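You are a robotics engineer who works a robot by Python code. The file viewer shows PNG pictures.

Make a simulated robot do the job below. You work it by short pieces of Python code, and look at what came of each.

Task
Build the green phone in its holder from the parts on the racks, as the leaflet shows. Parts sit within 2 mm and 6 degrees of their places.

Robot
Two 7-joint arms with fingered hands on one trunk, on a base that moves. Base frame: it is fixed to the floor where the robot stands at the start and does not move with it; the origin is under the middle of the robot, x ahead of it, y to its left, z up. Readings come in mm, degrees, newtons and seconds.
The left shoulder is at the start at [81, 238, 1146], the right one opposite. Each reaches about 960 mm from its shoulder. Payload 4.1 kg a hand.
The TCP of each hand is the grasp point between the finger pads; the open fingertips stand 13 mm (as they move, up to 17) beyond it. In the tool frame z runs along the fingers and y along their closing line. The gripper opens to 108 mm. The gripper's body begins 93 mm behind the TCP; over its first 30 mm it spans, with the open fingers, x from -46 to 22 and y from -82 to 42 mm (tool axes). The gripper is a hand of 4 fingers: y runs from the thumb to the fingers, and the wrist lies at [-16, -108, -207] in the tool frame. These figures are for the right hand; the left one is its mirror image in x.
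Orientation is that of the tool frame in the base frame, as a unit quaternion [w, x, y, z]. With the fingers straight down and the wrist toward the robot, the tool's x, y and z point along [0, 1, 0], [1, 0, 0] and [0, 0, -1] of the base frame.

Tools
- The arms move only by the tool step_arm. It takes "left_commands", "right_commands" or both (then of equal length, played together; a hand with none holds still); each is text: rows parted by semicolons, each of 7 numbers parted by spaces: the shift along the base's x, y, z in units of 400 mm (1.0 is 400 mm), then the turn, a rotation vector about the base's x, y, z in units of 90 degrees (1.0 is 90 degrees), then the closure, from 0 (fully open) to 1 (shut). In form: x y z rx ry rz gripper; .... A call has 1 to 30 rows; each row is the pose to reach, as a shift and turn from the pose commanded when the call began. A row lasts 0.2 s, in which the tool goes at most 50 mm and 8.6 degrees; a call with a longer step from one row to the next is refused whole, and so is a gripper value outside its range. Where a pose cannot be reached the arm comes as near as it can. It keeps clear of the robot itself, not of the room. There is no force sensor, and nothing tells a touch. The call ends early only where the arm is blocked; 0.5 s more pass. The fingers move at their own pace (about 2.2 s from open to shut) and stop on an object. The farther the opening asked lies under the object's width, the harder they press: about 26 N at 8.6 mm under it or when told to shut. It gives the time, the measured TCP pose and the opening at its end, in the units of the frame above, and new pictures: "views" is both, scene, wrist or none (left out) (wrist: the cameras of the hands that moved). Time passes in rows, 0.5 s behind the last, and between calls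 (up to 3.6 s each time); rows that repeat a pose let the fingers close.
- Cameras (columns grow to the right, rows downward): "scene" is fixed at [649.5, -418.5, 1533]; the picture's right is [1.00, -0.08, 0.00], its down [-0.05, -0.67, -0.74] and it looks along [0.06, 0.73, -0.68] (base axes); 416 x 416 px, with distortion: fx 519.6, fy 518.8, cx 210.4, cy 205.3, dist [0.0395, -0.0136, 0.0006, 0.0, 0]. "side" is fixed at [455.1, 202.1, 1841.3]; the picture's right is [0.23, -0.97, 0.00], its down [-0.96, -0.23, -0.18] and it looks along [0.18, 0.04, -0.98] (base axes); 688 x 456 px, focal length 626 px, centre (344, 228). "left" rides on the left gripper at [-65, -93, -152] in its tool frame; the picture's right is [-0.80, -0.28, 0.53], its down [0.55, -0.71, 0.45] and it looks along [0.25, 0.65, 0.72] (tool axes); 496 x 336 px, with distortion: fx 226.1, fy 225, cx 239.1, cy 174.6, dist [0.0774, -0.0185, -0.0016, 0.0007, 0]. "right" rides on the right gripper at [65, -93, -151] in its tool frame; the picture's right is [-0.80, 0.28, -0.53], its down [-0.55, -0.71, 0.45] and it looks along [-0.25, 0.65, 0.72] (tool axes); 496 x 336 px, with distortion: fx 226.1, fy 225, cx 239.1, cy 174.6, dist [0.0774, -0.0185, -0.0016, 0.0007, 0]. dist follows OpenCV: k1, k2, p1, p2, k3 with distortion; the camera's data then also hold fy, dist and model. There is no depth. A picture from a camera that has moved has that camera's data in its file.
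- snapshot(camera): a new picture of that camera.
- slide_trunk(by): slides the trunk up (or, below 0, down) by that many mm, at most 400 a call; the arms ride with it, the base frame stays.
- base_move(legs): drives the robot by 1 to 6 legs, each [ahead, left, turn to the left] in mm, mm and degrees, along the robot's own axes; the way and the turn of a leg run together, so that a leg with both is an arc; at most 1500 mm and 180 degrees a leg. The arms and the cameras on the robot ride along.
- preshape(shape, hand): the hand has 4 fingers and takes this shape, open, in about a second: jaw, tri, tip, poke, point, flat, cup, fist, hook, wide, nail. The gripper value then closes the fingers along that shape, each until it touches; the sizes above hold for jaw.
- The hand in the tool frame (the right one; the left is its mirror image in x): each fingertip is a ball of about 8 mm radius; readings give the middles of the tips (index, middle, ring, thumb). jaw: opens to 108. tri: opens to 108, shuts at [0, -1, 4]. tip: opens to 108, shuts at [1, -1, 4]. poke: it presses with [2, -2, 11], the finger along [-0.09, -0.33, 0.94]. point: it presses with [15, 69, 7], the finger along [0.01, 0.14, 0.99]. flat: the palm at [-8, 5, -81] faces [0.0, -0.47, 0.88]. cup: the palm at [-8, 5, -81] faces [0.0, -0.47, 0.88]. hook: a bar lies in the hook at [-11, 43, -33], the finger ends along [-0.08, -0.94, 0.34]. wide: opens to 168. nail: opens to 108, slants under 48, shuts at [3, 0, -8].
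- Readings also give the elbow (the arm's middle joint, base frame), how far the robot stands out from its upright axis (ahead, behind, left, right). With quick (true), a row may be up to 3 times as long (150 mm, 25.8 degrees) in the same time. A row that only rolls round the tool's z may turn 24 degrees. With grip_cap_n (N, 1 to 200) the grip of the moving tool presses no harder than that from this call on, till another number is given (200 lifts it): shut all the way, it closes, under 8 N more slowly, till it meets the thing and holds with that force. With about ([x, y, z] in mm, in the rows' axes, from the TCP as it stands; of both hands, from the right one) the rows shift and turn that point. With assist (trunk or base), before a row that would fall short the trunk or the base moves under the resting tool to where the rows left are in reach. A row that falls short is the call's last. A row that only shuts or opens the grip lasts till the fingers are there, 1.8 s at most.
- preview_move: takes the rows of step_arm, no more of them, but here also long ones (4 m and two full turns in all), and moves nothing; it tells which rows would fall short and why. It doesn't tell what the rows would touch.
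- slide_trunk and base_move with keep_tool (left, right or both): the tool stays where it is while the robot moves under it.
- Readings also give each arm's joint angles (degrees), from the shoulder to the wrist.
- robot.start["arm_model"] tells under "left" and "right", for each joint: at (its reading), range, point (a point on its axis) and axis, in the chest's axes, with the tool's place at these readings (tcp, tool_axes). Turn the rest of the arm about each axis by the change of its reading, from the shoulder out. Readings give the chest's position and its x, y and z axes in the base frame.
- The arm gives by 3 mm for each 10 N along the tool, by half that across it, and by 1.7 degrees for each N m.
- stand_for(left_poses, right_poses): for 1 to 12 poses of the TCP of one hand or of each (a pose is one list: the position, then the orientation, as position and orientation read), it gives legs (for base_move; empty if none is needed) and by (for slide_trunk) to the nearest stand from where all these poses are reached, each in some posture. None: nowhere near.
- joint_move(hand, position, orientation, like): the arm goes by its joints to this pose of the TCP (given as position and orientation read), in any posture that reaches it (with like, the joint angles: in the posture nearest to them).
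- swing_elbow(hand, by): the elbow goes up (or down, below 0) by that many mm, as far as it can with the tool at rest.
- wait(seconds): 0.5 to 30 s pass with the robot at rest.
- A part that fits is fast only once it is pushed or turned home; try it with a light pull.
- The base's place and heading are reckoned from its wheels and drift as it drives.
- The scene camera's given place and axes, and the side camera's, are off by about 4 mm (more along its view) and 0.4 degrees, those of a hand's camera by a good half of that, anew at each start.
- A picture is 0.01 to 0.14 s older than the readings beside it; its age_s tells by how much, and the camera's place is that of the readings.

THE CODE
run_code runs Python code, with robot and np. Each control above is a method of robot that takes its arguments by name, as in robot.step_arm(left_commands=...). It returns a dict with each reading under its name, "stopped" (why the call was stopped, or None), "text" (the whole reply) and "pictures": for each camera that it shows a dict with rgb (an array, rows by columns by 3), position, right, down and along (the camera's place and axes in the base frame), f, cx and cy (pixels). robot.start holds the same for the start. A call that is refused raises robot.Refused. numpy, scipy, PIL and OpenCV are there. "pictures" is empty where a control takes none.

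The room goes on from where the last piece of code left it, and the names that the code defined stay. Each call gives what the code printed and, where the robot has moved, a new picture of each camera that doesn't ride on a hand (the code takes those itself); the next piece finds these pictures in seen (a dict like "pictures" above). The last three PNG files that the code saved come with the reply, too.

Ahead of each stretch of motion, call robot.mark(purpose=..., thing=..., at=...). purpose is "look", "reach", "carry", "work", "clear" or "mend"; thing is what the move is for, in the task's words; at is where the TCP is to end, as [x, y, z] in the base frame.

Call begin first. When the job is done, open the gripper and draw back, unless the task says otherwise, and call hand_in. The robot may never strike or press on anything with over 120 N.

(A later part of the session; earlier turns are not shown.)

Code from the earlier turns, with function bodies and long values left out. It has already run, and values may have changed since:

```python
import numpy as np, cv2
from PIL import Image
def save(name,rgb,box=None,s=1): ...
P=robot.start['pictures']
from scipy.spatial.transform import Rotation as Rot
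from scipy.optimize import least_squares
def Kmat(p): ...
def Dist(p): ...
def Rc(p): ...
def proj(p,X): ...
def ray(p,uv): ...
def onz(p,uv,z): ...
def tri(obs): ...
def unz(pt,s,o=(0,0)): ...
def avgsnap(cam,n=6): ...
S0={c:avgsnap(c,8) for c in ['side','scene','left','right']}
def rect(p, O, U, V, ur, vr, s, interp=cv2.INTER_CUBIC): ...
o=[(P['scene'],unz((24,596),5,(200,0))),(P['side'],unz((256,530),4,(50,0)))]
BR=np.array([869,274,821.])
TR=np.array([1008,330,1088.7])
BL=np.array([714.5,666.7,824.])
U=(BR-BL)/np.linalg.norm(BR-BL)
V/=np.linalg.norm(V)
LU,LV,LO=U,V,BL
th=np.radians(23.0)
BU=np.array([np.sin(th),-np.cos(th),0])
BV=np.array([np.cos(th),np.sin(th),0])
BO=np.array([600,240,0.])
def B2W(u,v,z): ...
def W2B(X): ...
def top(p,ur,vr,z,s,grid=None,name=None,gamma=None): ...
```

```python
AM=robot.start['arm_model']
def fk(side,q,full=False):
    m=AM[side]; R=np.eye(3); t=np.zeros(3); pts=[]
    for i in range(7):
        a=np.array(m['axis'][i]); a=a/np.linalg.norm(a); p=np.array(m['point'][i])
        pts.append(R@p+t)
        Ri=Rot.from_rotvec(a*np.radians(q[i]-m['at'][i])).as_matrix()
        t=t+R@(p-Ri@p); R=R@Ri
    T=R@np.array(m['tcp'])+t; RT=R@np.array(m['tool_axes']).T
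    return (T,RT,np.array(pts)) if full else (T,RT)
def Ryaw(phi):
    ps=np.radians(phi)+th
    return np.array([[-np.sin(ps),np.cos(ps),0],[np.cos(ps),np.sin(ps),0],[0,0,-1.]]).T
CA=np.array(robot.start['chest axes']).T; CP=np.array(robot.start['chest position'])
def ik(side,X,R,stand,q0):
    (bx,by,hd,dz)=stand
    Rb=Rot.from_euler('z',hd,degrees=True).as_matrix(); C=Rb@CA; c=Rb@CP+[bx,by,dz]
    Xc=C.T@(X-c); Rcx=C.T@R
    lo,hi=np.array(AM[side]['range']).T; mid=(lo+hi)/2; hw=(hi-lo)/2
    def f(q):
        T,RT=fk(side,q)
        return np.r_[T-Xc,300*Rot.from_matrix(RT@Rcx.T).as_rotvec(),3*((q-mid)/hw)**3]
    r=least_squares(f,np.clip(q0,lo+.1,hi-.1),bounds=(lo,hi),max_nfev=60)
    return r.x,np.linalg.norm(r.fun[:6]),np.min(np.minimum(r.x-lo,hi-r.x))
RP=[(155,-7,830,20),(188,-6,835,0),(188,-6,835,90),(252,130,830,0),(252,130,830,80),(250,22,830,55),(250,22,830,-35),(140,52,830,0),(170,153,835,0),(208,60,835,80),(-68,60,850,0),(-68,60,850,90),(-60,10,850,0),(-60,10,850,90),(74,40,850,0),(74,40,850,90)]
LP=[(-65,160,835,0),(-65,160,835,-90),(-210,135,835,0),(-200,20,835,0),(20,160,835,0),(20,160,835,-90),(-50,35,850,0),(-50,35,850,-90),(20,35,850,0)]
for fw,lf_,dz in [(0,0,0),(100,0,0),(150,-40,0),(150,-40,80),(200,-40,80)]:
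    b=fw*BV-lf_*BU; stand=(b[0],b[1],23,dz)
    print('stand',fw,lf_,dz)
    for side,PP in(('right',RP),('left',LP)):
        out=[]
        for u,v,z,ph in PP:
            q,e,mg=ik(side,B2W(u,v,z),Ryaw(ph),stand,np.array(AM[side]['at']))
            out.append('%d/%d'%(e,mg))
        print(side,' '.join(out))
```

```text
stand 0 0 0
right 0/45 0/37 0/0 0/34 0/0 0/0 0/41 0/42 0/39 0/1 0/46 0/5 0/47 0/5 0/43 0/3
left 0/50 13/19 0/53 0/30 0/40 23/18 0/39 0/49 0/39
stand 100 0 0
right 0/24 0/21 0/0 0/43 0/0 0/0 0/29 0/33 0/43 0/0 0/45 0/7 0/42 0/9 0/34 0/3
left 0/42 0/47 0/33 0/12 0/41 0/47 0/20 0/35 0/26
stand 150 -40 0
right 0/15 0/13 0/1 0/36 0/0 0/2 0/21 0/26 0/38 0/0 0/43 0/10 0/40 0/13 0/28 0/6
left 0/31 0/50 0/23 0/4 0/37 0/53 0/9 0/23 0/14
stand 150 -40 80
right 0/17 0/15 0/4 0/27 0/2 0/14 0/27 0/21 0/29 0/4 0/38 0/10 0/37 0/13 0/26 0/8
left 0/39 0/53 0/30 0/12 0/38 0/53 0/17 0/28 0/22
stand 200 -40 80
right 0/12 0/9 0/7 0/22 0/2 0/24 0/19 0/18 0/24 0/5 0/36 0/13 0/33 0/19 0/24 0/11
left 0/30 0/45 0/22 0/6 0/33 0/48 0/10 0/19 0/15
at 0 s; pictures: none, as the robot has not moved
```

```python
np.set_printoptions(precision=1,suppress=True,linewidth=170)
for fw,lf_,dz in [(130,0,100),(130,0,180),(130,-60,140)]:
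    b=fw*BV-lf_*BU; stand=(b[0],b[1],23,dz)
    print('stand',fw,lf_,dz)
    for side,PP in(('right',[RP[i] for i in (1,2,4,5,8,9,10,11,14,15)]),('left',[LP[i] for i in (0,1,3,4,6,7,8)])):
        for u,v,z,ph in PP:
            q,e,mg=ik(side,B2W(u,v,z),Ryaw(ph),stand,np.array(AM[side]['at']))
            print(side,(u,v,ph),q,'%d/%d'%(e,mg))
```

```text
stand 130 0 100
right (188, -6, 0) [  58.8   61.8  -80.5  121.8 -149.6   68.1  -92.3] 0/14
right (188, -6, 90) [ 102.    44.5 -143.8   97.7 -151.2  -24.3 -130.7] 0/3
right (252, 130, 80) [  95.1   40.8 -144.1   68.1 -156.2  -40.9 -115.2] 0/2
right (250, 22, 55) [  95.5   59.1 -136.9   99.9 -138.4   -7.  -126.9] 0/10
right (170, 153, 0) [  74.2   50.6  -92.3   89.7 -133.8   49.  -102.3] 0/30
right (208, 60, 80) [ 100.2   43.8 -143.7   87.1 -150.9  -27.6 -121.8] 0/3
right (-68, 60, 0) [  91.9   20.3 -104.3   91.6 -129.7   64.2  -71.4] 0/34
right (-68, 60, 90) [ 108.3   12.7 -138.4   77.4 -142.9  -24.1 -108.8] 0/8
right (74, 40, 0) [  81.1   42.6  -98.1  109.9 -140.9   67.3  -77.3] 0/23
right (74, 40, 90) [ 105.7   30.2 -140.8   89.6 -146.3  -24.3 -121.2] 0/6
left (-65, 160, 0) [ 55.7  32.2 -75.8  95.9  24.6 -72.8  83.7] 0/42
left (-65, 160, -90) [ 57.2  31.2 -57.3  76.5  90.  -61.7 -46.8] 0/53
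left (-200, 20, 0) [ 34.2  52.7 -67.6 125.7  13.2 -78.   82. ] 0/18
left (20, 160, 0) [ 61.1  22.  -79.8  88.2  26.2 -74.5  88.1] 0/40
left (-50, 35, 0) [ 56.1  36.3 -85.3 118.7  19.9 -86.8  99.5] 0/25
left (-50, 35, -90) [ 52.2  42.4 -65.  108.3  77.8 -54.3 -22.5] 0/35
left (20, 35, 0) [ 63.6  27.2 -90.5 112.7  24.4 -87.6 106.3] 0/27
stand 130 0 180
right (188, -6, 0) [  49.4   56.3  -79.5  113.8 -158.6   64.1  -93.2] 0/5
right (188, -6, 90) [  90.6   40.7 -140.5   88.6 -150.4  -23.8 -135.3] 0/6
right (252, 130, 80) [  84.5   35.9 -141.7   57.1 -155.2  -42.  -118.1] 0/5
right (250, 22, 55) [  81.6   55.8 -128.9   90.8 -137.9   -6.9 -133.2] 0/18
right (170, 153, 0) [  67.6   44.8  -92.9   81.6 -140.7   44.6  -99.8] 0/23
right (208, 60, 80) [  89.2   39.7 -140.5   77.8 -149.8  -27.6 -126.1] 0/6
right (-68, 60, 0) [  84.    15.5 -106.9   83.9 -136.6   61.3  -69.9] 0/27
right (-68, 60, 90) [  98.1    8.8 -138.8   68.6 -144.4  -23.3 -111.4] 0/8
right (74, 40, 0) [  73.7   37.7 -100.4  102.5 -149.    64.2  -75.2] 0/15
right (74, 40, 90) [  95.3   26.5 -139.4   81.  -146.1  -23.6 -125.2] 0/7
left (-65, 160, 0) [ 44.2  24.3 -68.   84.3  14.1 -67.6  75.5] 0/47
left (-65, 160, -90) [ 52.7  24.4 -55.5  65.   87.2 -59.9 -56.2] 0/47
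left (-200, 20, 0) [ 19.5  41.3 -56.7 114.1   3.8 -72.3  69.3] 0/29
left (20, 160, 0) [ 50.6  15.3 -74.4  76.2  15.8 -68.6  81.8] 0/38
left (-50, 35, 0) [ 33.1  25.8 -68.3 106.4   3.4 -83.7  78.9] 0/31
left (-50, 35, -90) [ 45.1  36.8 -64.5  99.8  73.7 -52.6 -30. ] 0/44
left (20, 35, 0) [ 40.9  19.2 -75.8 100.3   6.3 -85.7  86.9] 0/29
stand 130 -60 140
right (188, -6, 0) [  67.1   49.1  -93.7  116.4 -153.1   69.9  -79.2] 0/10
right (188, -6, 90) [  97.2   37.  -139.5   94.  -146.7  -19.5 -132. ] 0/7
right (252, 130, 80) [  92.1   33.9 -142.5   66.  -152.9  -36.2 -115.1] 0/4
right (250, 22, 55) [  86.2   54.5 -126.    97.6 -132.5    0.9 -134.4] 0/20
right (170, 153, 0) [  75.2   40.4  -96.6   84.1 -137.    49.7  -94.6] 0/27
right (208, 60, 80) [  96.1   36.5 -140.4   84.  -146.5  -22.9 -123. ] 0/6
right (-68, 60, 0) [  89.5    9.7 -105.1   79.2 -128.9   62.7  -72.2] 0/32
right (-68, 60, 90) [ 104.2    3.4 -138.2   67.3 -144.1  -23.6 -103.3] 0/8
right (74, 40, 0) [  83.5   30.1 -104.   101.3 -140.8   65.9  -69.9] 0/23
right (74, 40, 90) [ 101.8   21.8 -138.6   83.3 -143.3  -21.6 -120.2] 0/8
left (-65, 160, 0) [ 45.8  34.8 -68.4  94.3  19.4 -68.3  75.7] 0/46
left (-65, 160, -90) [ 52.4  33.3 -54.1  72.9  91.1 -63.  -55.7] 0/52
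left (-200, 20, 0) [ 22.8  54.8 -58.6 120.7  10.8 -68.5  73.7] 0/23
left (20, 160, 0) [ 51.   25.5 -73.1  88.5  19.3 -71.6  80.8] 0/43
left (-50, 35, 0) [ 39.6  39.2 -73.2 116.9  11.  -82.9  85.6] 0/27
left (-50, 35, -90) [ 45.6  46.2 -61.8 106.2  80.4 -54.  -32.6] 0/37
left (20, 35, 0) [ 46.9  31.3 -79.8 112.4  13.  -86.3  92.5] 0/28
at 0 s; pictures: none, as the robot has not moved
```

```python
import pickle
ST={}   # latest readings
LOG=[]
def upd(r):
    for k,v in r.items():
        if k not in('pictures','text'): ST[k]=v
    if r.get('stopped'): print('STOPPED',r['stopped'])
    return r
upd(robot.start)
def q2R(q): return Rot.from_quat([q[1],q[2],q[3],q[0]]).as_matrix()
def pose(side): return np.array(ST[side+'_position'],float),q2R(ST[side+'_orientation'])
for c in S0: S0[c]['cam']=c
Rb=Rot.from_euler('z',23,degrees=True).as_matrix()
robot.mark(purpose='reach',thing='main board',at=[float(x) for x in np.round(Rb@pose('left')[0]+[119,24,0])])
r=upd(robot.base_move(legs=[[122,0,23]]))
print(r['text'])
S1={c:avgsnap(c,6) for c in ['side','scene','left','right']}
for c in S1: S1[c]['cam']=c
save('a.png',S1['left']['rgb'],None,2.5)
save('b.png',S1['right']['rgb'],None,2.5)
```

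```text
clock: 2.3
left_position: [436.5, 616.1, 1123.0]
left_orientation: [-0.006, 0.55, 0.835, 0.002]
left_opening: 107.9
left_shape: jaw
left_fingertips: [[-8.9, 60.5, 4.7], [10.1, 62.1, 4.3], [28.2, 61.6, 0.7], [6.6, -60.9, 1.2]]
left_joint angles: [27.1, 85.4, 7.7, 129.4, 81.6, -92.3, 45.6]
left_elbow: [34.0, 651.3, 1143.0]
right_position: [711.3, 211.4, 1062.4]
right_orientation: [0.001, 0.551, 0.835, 0.001]
right_opening: 107.8
right_shape: jaw
right_fingertips: [[8.3, 61.0, 4.3], [-9.8, 61.6, 3.4], [-27.7, 62.1, -0.9], [-6.8, -61.2, 1.5]]
right_joint angles: [90.9, 48.2, -60.1, 102.3, -113.6, 91.9, -109.6]
right_elbow: [668.3, -163.0, 1233.7]
trunk travel left (down, up): [-646.0, 294.0]
robot x, y, heading: [120.7, 23.0, 23.1]
stands out: [701.0, 289.0, 680.0, 471.0]
chest position: [133.1, 21.2, 1140.7]
chest axes: [[0.9184, 0.3954, -0.0118], [-0.3954, 0.9185, 0.0072], [0.0137, -0.002, 0.9999]]
at 2 s; pictures: scene, side, a.png, b.png
```

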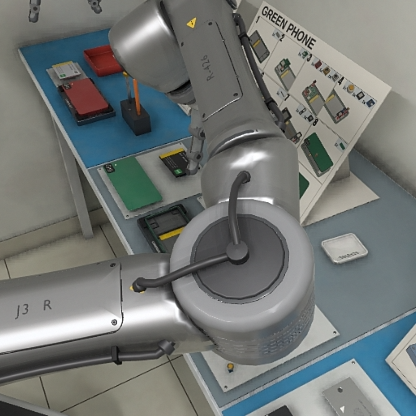

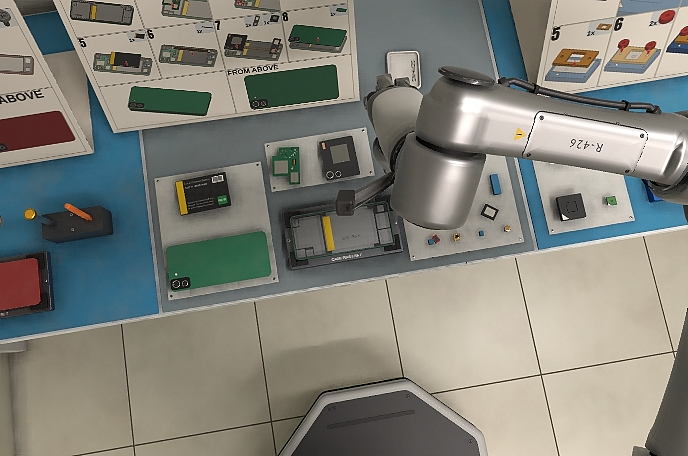

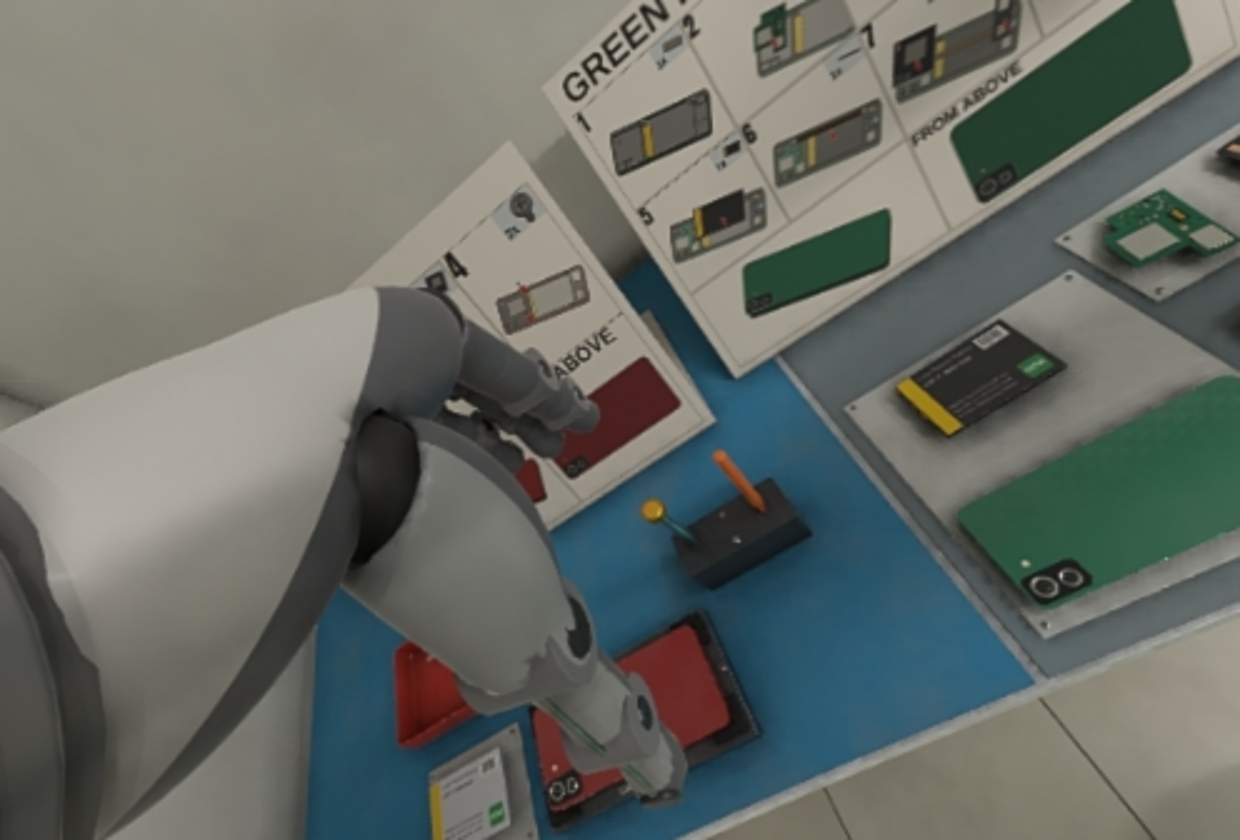

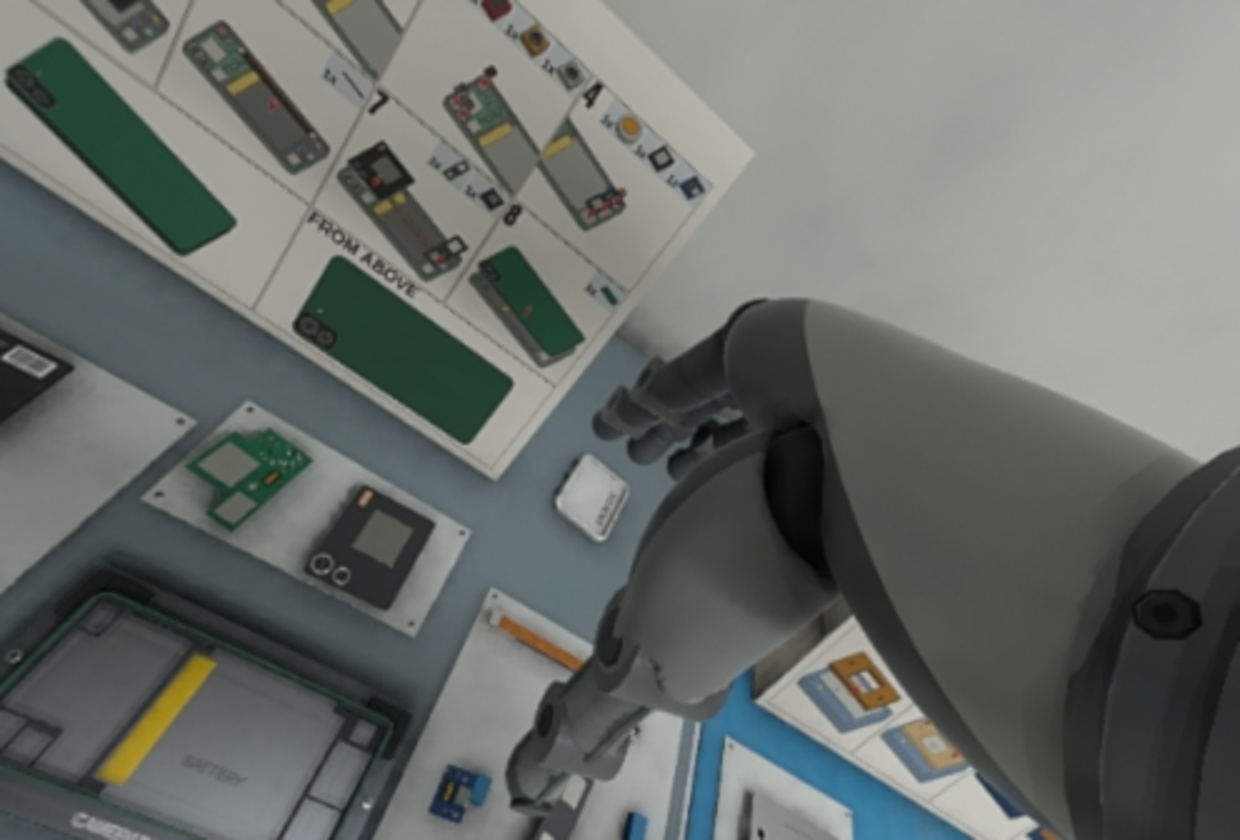

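```python
top(S1['right'],(-100,110),(-20,95),843,7,10,'a.png',gamma=0.7);
Image.fromarray(rect(S1['right'],LO,LU,LV,(100,440),(80,290),4.5)).save('b.png')
top(S1['right'],(-110,90),(110,215),833,7,10,'c.png',gamma=0.8);
```

```text
at 2 s; pictures: a.png, b.png, c.png
```

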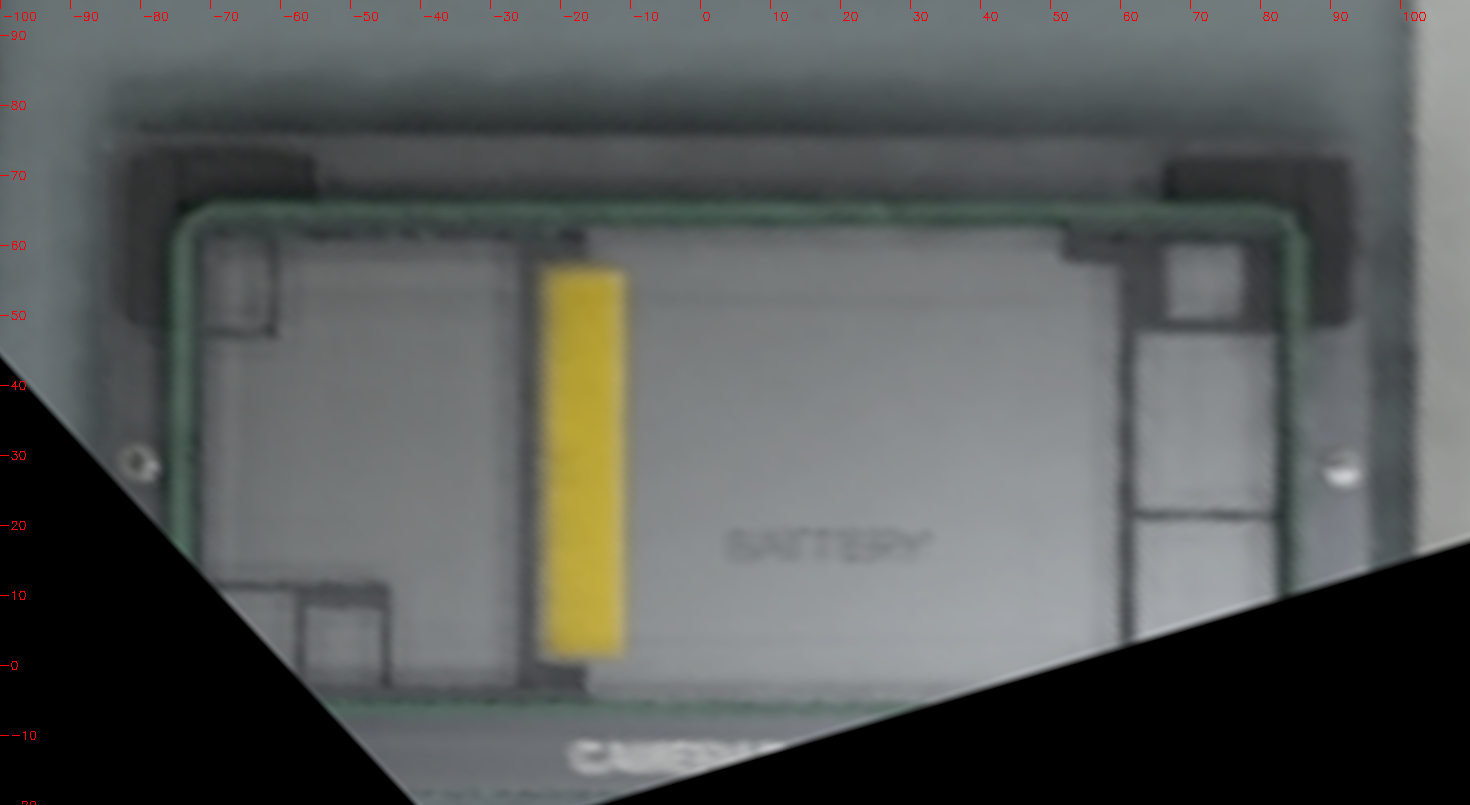

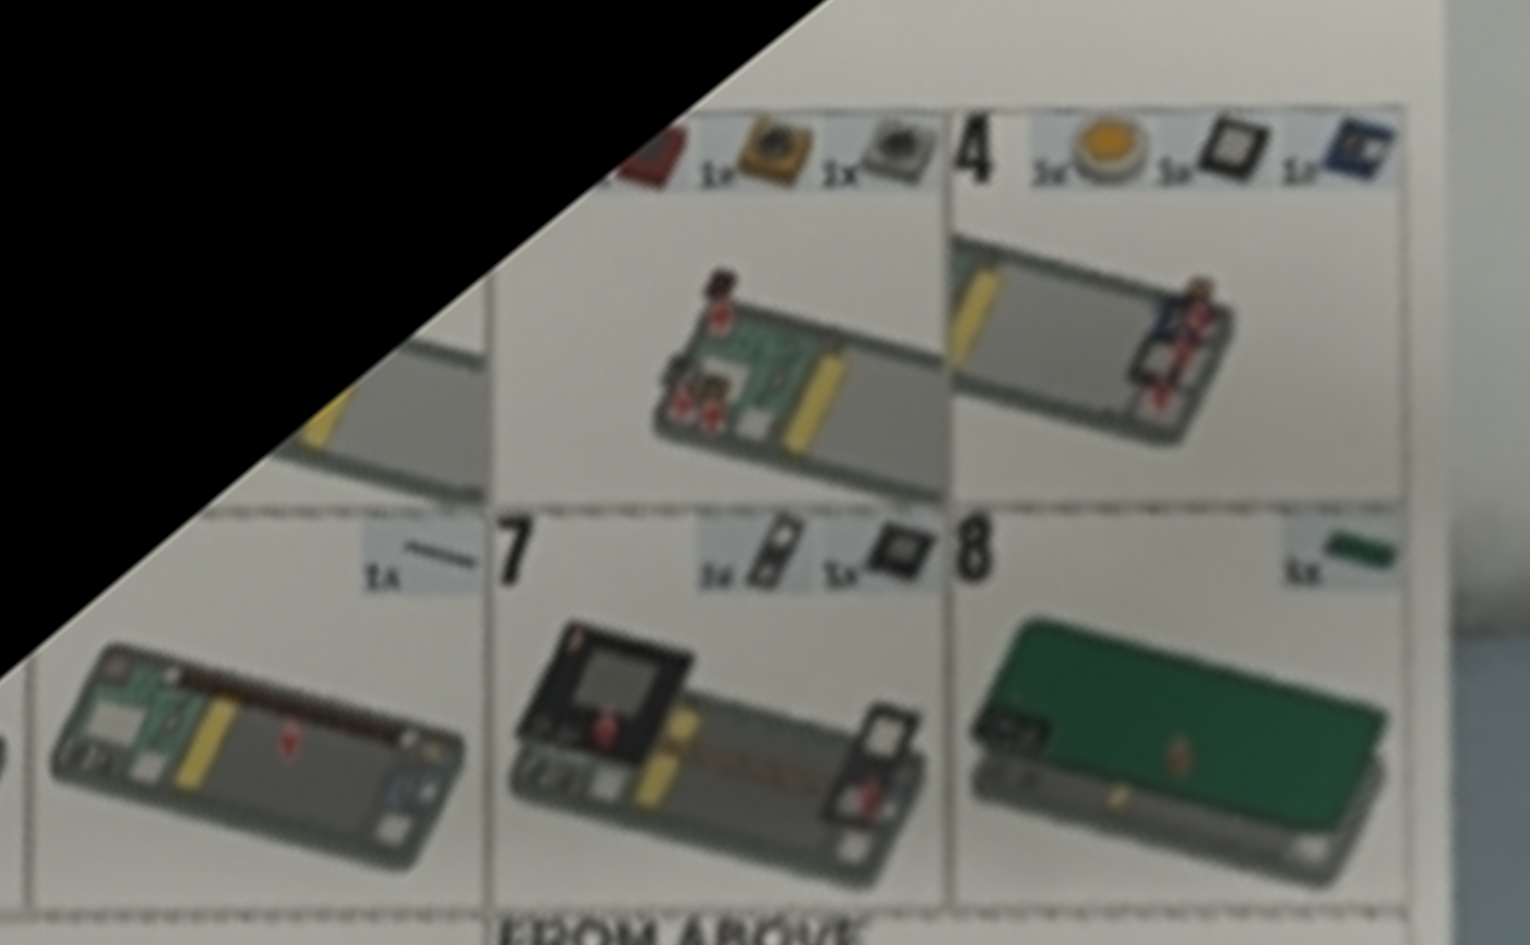

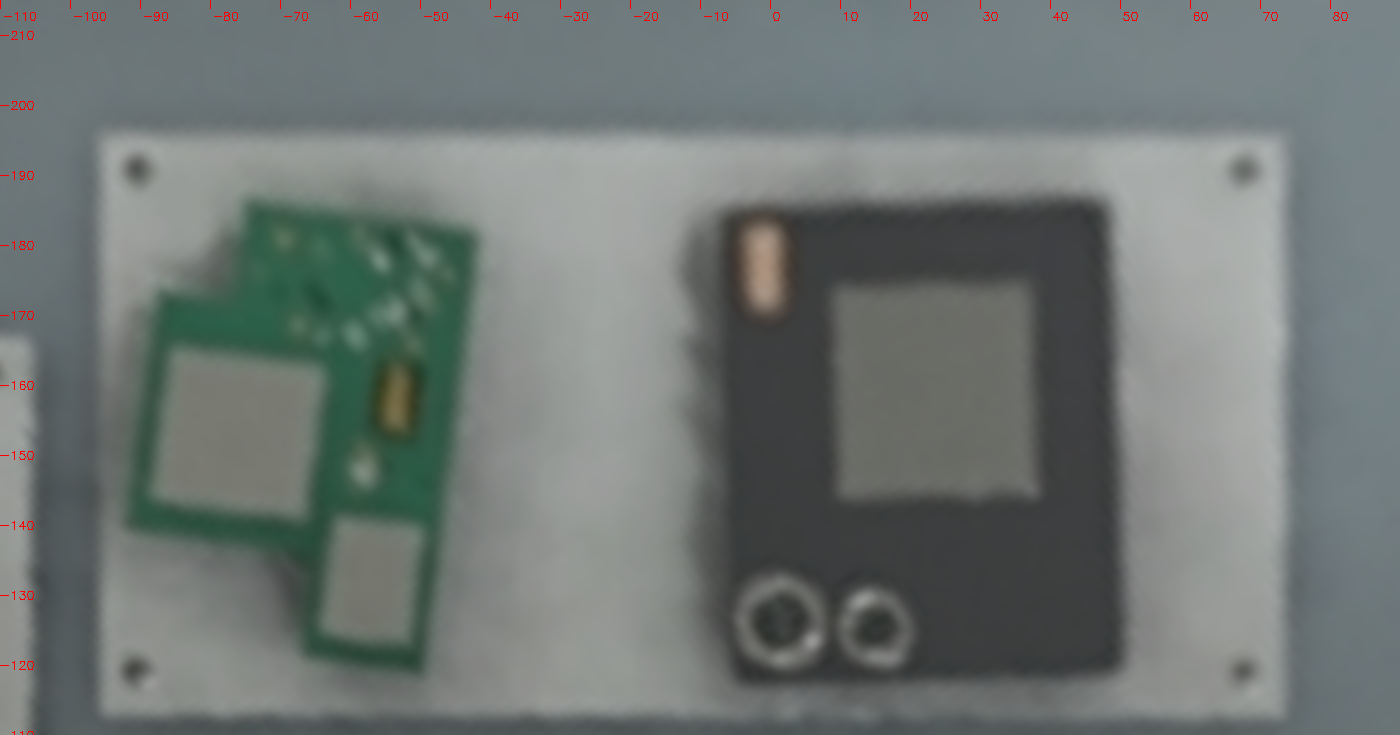

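```python
robot.mark(purpose='reach',thing='main board',at=[float(x) for x in np.round(B2W(-66,158,900))])
r=upd(robot.preshape(shape='nail',hand='left'))
r=upd(robot.preshape(shape='nail',hand='right'))
print(r['text'])
S2={c:avgsnap(c,4) for c in ['left','right']}
save('a.png',S2['left']['rgb'],(150,100,330,336),4)
save('b.png',S2['right']['rgb'],(170,100,350,336),4)
```

```text
clock: 4.1
left_position: [436.8, 616.4, 1122.8]
left_orientation: [-0.006, 0.55, 0.835, 0.001]
left_opening: 100.4
left_shape: nail
left_fingertips: [[-0.3, 60.9, 3.1], [9.6, -3.8, -51.4], [27.2, -7.9, -58.8], [6.6, -60.9, 1.2]]
left_joint angles: [27.2, 85.4, 7.7, 129.4, 81.5, -92.3, 45.6]
left_elbow: [31.5, 653.6, 1144.4]
right_position: [713.1, 209.9, 1062.1]
right_orientation: [0.002, 0.55, 0.835, 0.0]
right_opening: 103.8
right_shape: nail
right_fingertips: [[-1.0, 57.4, 5.4], [-9.9, -3.7, -50.2], [-27.2, -7.8, -54.4], [-6.8, -61.2, 1.5]]
right_joint angles: [90.9, 48.3, -60.1, 102.3, -113.6, 91.8, -109.7]
right_elbow: [671.4, -167.7, 1231.9]
trunk travel left (down, up): [-646.0, 294.0]
robot x, y, heading: [120.7, 22.9, 23.1]
stands out: [687.0, 289.0, 680.0, 472.0]
chest position: [133.3, 21.4, 1140.6]
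chest axes: [[0.9184, 0.3955, -0.012], [-0.3954, 0.9185, 0.007], [0.0138, -0.0017, 0.9999]]
at 5 s; pictures: scene, side, a.png, b.png
```

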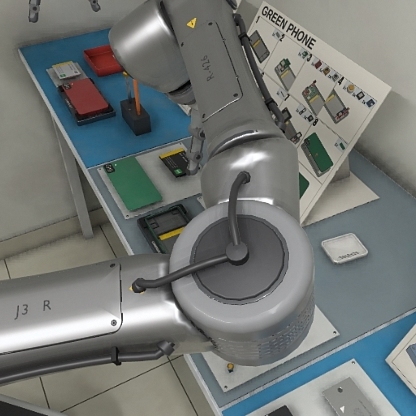

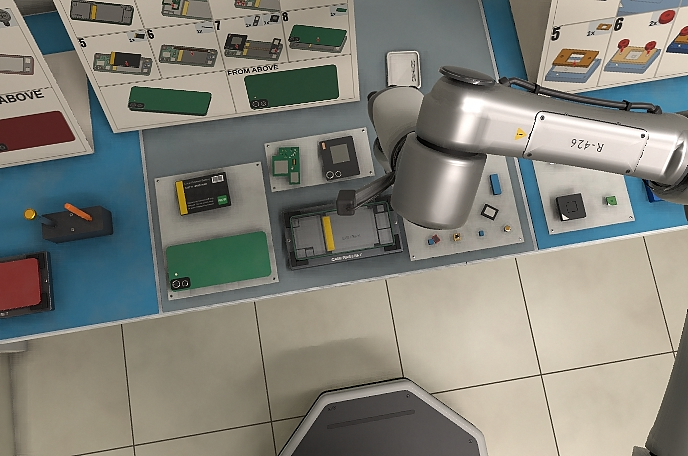

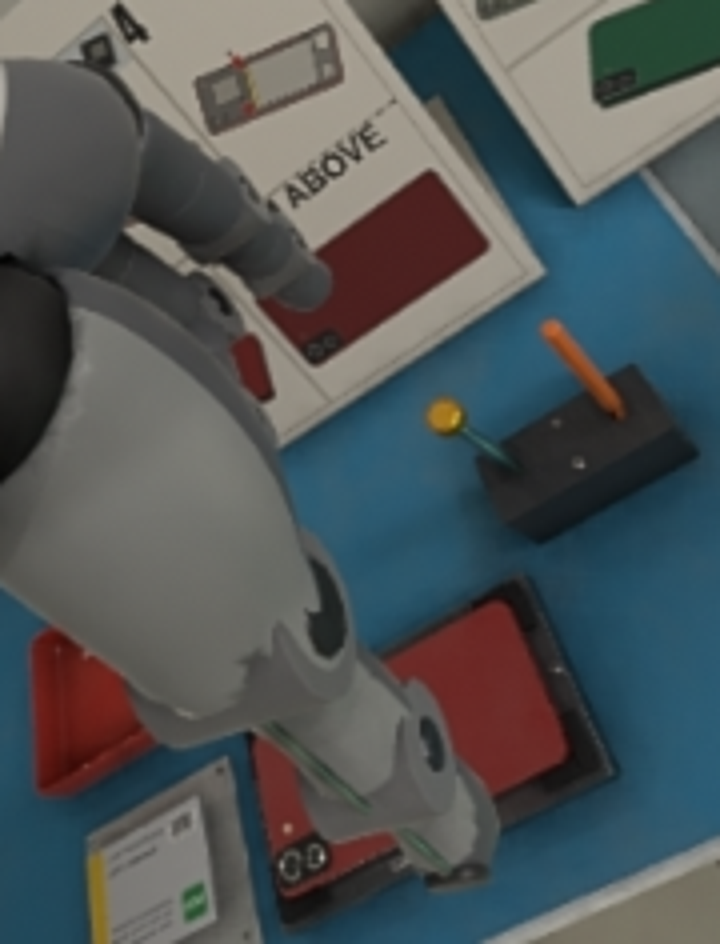

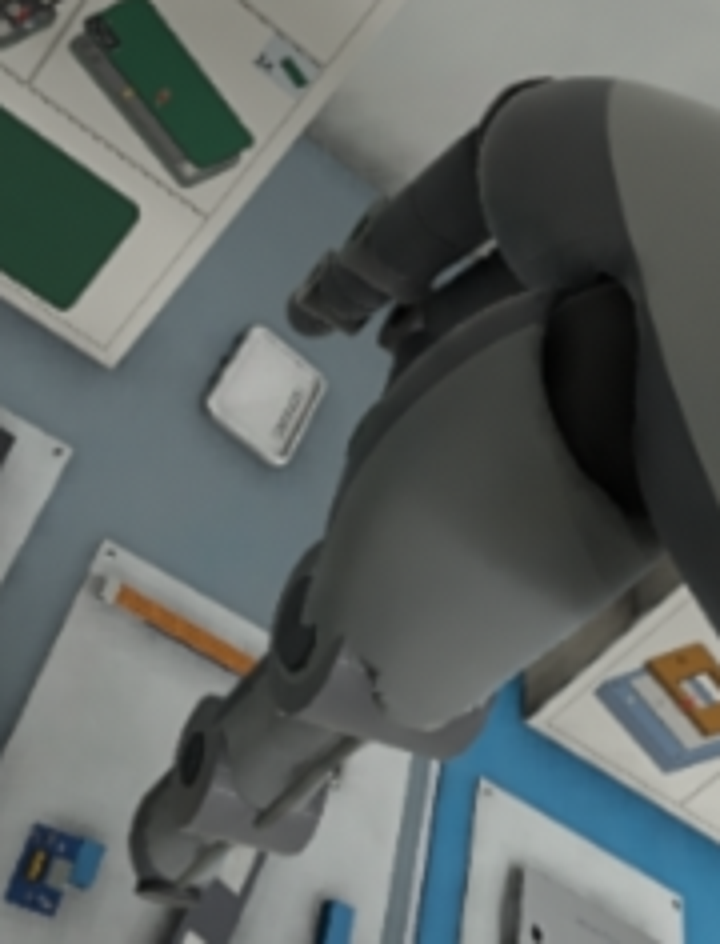

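```python
from scipy.spatial.transform import Slerp
from scipy.interpolate import CubicSpline, PchipInterpolator
CMD={s:pose(s) for s in('left','right')}; GR={'left':0.0,'right':0.0}
def yaw_of(R):
    y=R[:,1]; return np.degrees(np.arctan2(y[1],y[0])-th)
def show(side):
    p,R=pose(side); c,Rc_=CMD[side]
    tilt=np.degrees(Rot.from_matrix(R@Ryaw(yaw_of(R)).T).as_rotvec())
    print(side,'B',np.round(W2B(p),2).tolist(),'yaw %.2f'%yaw_of(R),'tilt(u,v) %.2f %.2f'%(tilt@BU,tilt@BV),'| meas-cmd',np.round(W2B(p)-W2B(c),2).tolist(),np.round(np.degrees(Rot.from_matrix(R@Rc_.T).as_rotvec()),2).tolist(),'open',ST[side+'_opening'],'tips',ST[side+'_fingertips'][0],ST[side+'_fingertips'][3],'q',np.round(ST[side+'_joint angles']).tolist())
def curve(p0,R0,wps):
    # wps: list of (pos,R); returns dense samples of a smooth path through them
    Ps=np.array([p0]+[w[0] for w in wps]); Rs=Rot.from_matrix([R0]+[w[1] for w in wps])
    rv=(Rs*Rs[0].inv()).as_rotvec()
    d=np.maximum(np.linalg.norm(np.diff(Ps,axis=0),axis=1),np.degrees(np.linalg.norm(np.diff(rv,axis=0),axis=1))*2)+1e-6
    t=np.r_[0,np.cumsum(d)]; tt=np.linspace(0,t[-1],400)
    Bp=W2B(Ps); Bq=PchipInterpolator(t,Bp)(tt)
    pp=BO+Bq[:,:1]*BU+Bq[:,1:2]*BV+Bq[:,2:]*np.array([0,0,1.])
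    return pp,PchipInterpolator(t,rv)(tt)
def plan(side,wps,vmax,wmax):
    p0,R0=CMD[side]
    pp,rv=curve(p0,R0,wps)
    ds=np.maximum(np.linalg.norm(np.diff(pp,axis=0),axis=1)/vmax,np.degrees(np.linalg.norm(np.diff(rv,axis=0),axis=1))/wmax)+1e-9
    return pp,rv,np.r_[0,np.cumsum(ds)]
def profile(n,ra=2,rd=3):
    i=np.arange(n)+0.5
    v=np.minimum(1,np.minimum(i/ra,(n-i)/rd)); s=np.cumsum(v); return s/s[-1],s[-1]
def go(left=None,right=None,gl=None,gr=None,vmax=42,wmax=7.8,hold=0,cap=None,preview=False,nmin=1,gspan=(0,1),comp=False,quiet=False):
    W={'left':left,'right':right}; G={'left':gl,'right':gr}
    sides=[s for s in W if W[s] is not None or G[s] is not None]
    pl={}
    for s in sides:
        w=W[s]
        if w is None: w=[CMD[s]]
        elif comp:
            p,R=pose(s); dp=CMD[s][0]-p; dR=CMD[s][1]@R.T
            w=[(a+dp,dR@b) for a,b in w]
        pl[s]=plan(s,w,vmax,wmax)
    L=max(pl[s][2][-1] for s in sides); n=nmin
    while profile(n)[1]<L and not(n==1 and L<0.3): n+=1
    fr=profile(n)[0]; kw={}; ends={}
    for s in sides:
        pp,rv,cs=pl[s]; p0,R0=CMD[s]; rows=[]
        g1=GR[s] if G[s] is None else G[s]
        for i,f in enumerate(list(fr)+[1]*hold):
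            x=[np.interp(f*cs[-1],cs,pp[:,k]) for k in range(3)]; r_=[np.interp(f*cs[-1],cs,rv[:,k]) for k in range(3)]
            gf=np.clip(((i+1)/n-gspan[0])/(gspan[1]-gspan[0]),0,1)
            rows.append(' '.join('%.6f'%a for a in list((np.array(x)-p0)/400)+list(np.degrees(r_)/90))+' %.4f'%(GR[s]+(g1-GR[s])*gf))
        kw[s+'_commands']='; '.join(rows); ends[s]=((pp[-1],Rot.from_rotvec(rv[-1]).as_matrix()@R0),g1)
    if preview:
        print(n,'rows',robot.preview_move(**kw)['text']); return
    if cap: kw['grip_cap_n']=cap
    r=upd(robot.step_arm(**kw))
    for s in sides: CMD[s],GR[s]=ends[s]
    LOG.append((dict(ST),{s:CMD[s] for s in CMD},dict(GR)))
    if not quiet:
        print(n,'rows; t',ST['clock'])
        for s in sides: show(s)
    return r
def PB(u,v,z,phi): return (B2W(u,v,z),Ryaw(phi))
def mark(purpose,thing,P_): robot.mark(purpose=purpose,thing=thing,at=[float(x) for x in np.round(P_[0] if isinstance(P_,tuple) else P_,1)])
VIEWS=[]
def view(cam,n=4,add=True):
    p=avgsnap(cam,n); p['cam']=cam; p['st']=dict(ST); p['id']=len(VIEWS)
    if add: VIEWS.append(p)
    return p
show('left');show('right')
go(left=[PB(-200,70,990,-50)],right=[PB(110,40,960,10)],gl=0.5,gr=0.78,preview=True)
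```

```text
left B [-410.25, -3.16, 1122.8] yaw 0.26 tilt(u,v) -0.29 0.64 | meas-cmd [0.0, 0.0, 0.0] [0.0, 0.0, 0.0] open 100.4 tips [-0.3, 60.9, 3.1] [6.6, -60.9, 1.2] q [27.0, 85.0, 8.0, 129.0, 82.0, -92.0, 46.0]
right B [71.9, 92.35, 1062.1] yaw 0.26 tilt(u,v) 0.13 -0.19 | meas-cmd [0.0, 0.0, 0.0] [0.0, 0.0, 0.0] open 103.8 tips [-1.0, 57.4, 5.4] [-6.8, -61.2, 1.5] q [91.0, 48.0, -60.0, 102.0, -114.0, 92.0, -110.0]
9 rows every row is in reach
left fingertips at the last pose, as now bent (base frame): [[638.0, 425.0, 986.0], [584.0, 464.0, 1040.0], [589.0, 481.0, 1048.0], [532.0, 487.0, 987.0]]
right fingertips at the last pose, as now bent (base frame): [[725.0, 187.0, 955.0], [679.0, 146.0, 1011.0], [685.0, 129.0, 1019.0], [630.0, 117.0, 958.0]]
at 7 s; pictures: scene, side
```

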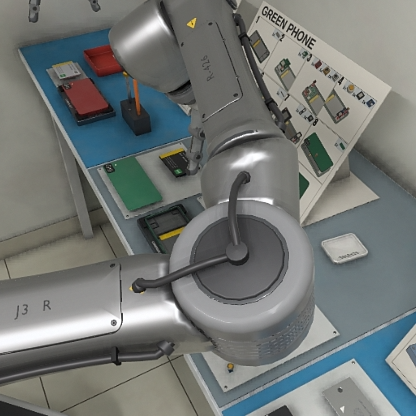

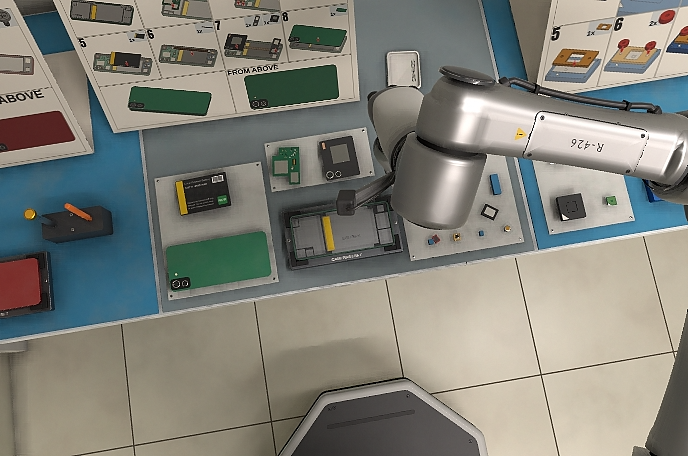

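```python
mark('reach','main board',PB(-200,70,990,-50))
go(left=[PB(-200,70,990,-50)],right=[PB(110,40,960,10)],gl=0.5,gr=0.78)
L1=view('left');R1=view('right')
save('a.png',L1['rgb'],None,2.5)
save('b.png',R1['rgb'],None,2.5)
save('c.png',R1['rgb'],(190,160,290,270),8)
```

```text
9 rows; t 10.4
left B [-202.27, 68.37, 991.3] yaw -49.97 tilt(u,v) -0.11 -0.02 | meas-cmd [-2.27, -1.63, 1.3] [-0.06, 0.1, 0.03] open 53.7 tips [-0.1, 33.3, -4.8] [3.5, -35.0, -5.9] q [45.0, 59.0, -23.0, 125.0, 78.0, -81.0, 12.0]
right B [107.21, 38.36, 958.7] yaw 10.03 tilt(u,v) 0.23 -0.11 | meas-cmd [-2.79, -1.64, -1.3] [-0.01, -0.26, 0.03] open 22.5 tips [1.6, 19.0, -6.6] [0.3, -19.7, -9.4] q [79.0, 56.0, -63.0, 118.0, -120.0, 82.0, -110.0]
at 10 s; pictures: scene, side, a.png, b.png, c.png
```

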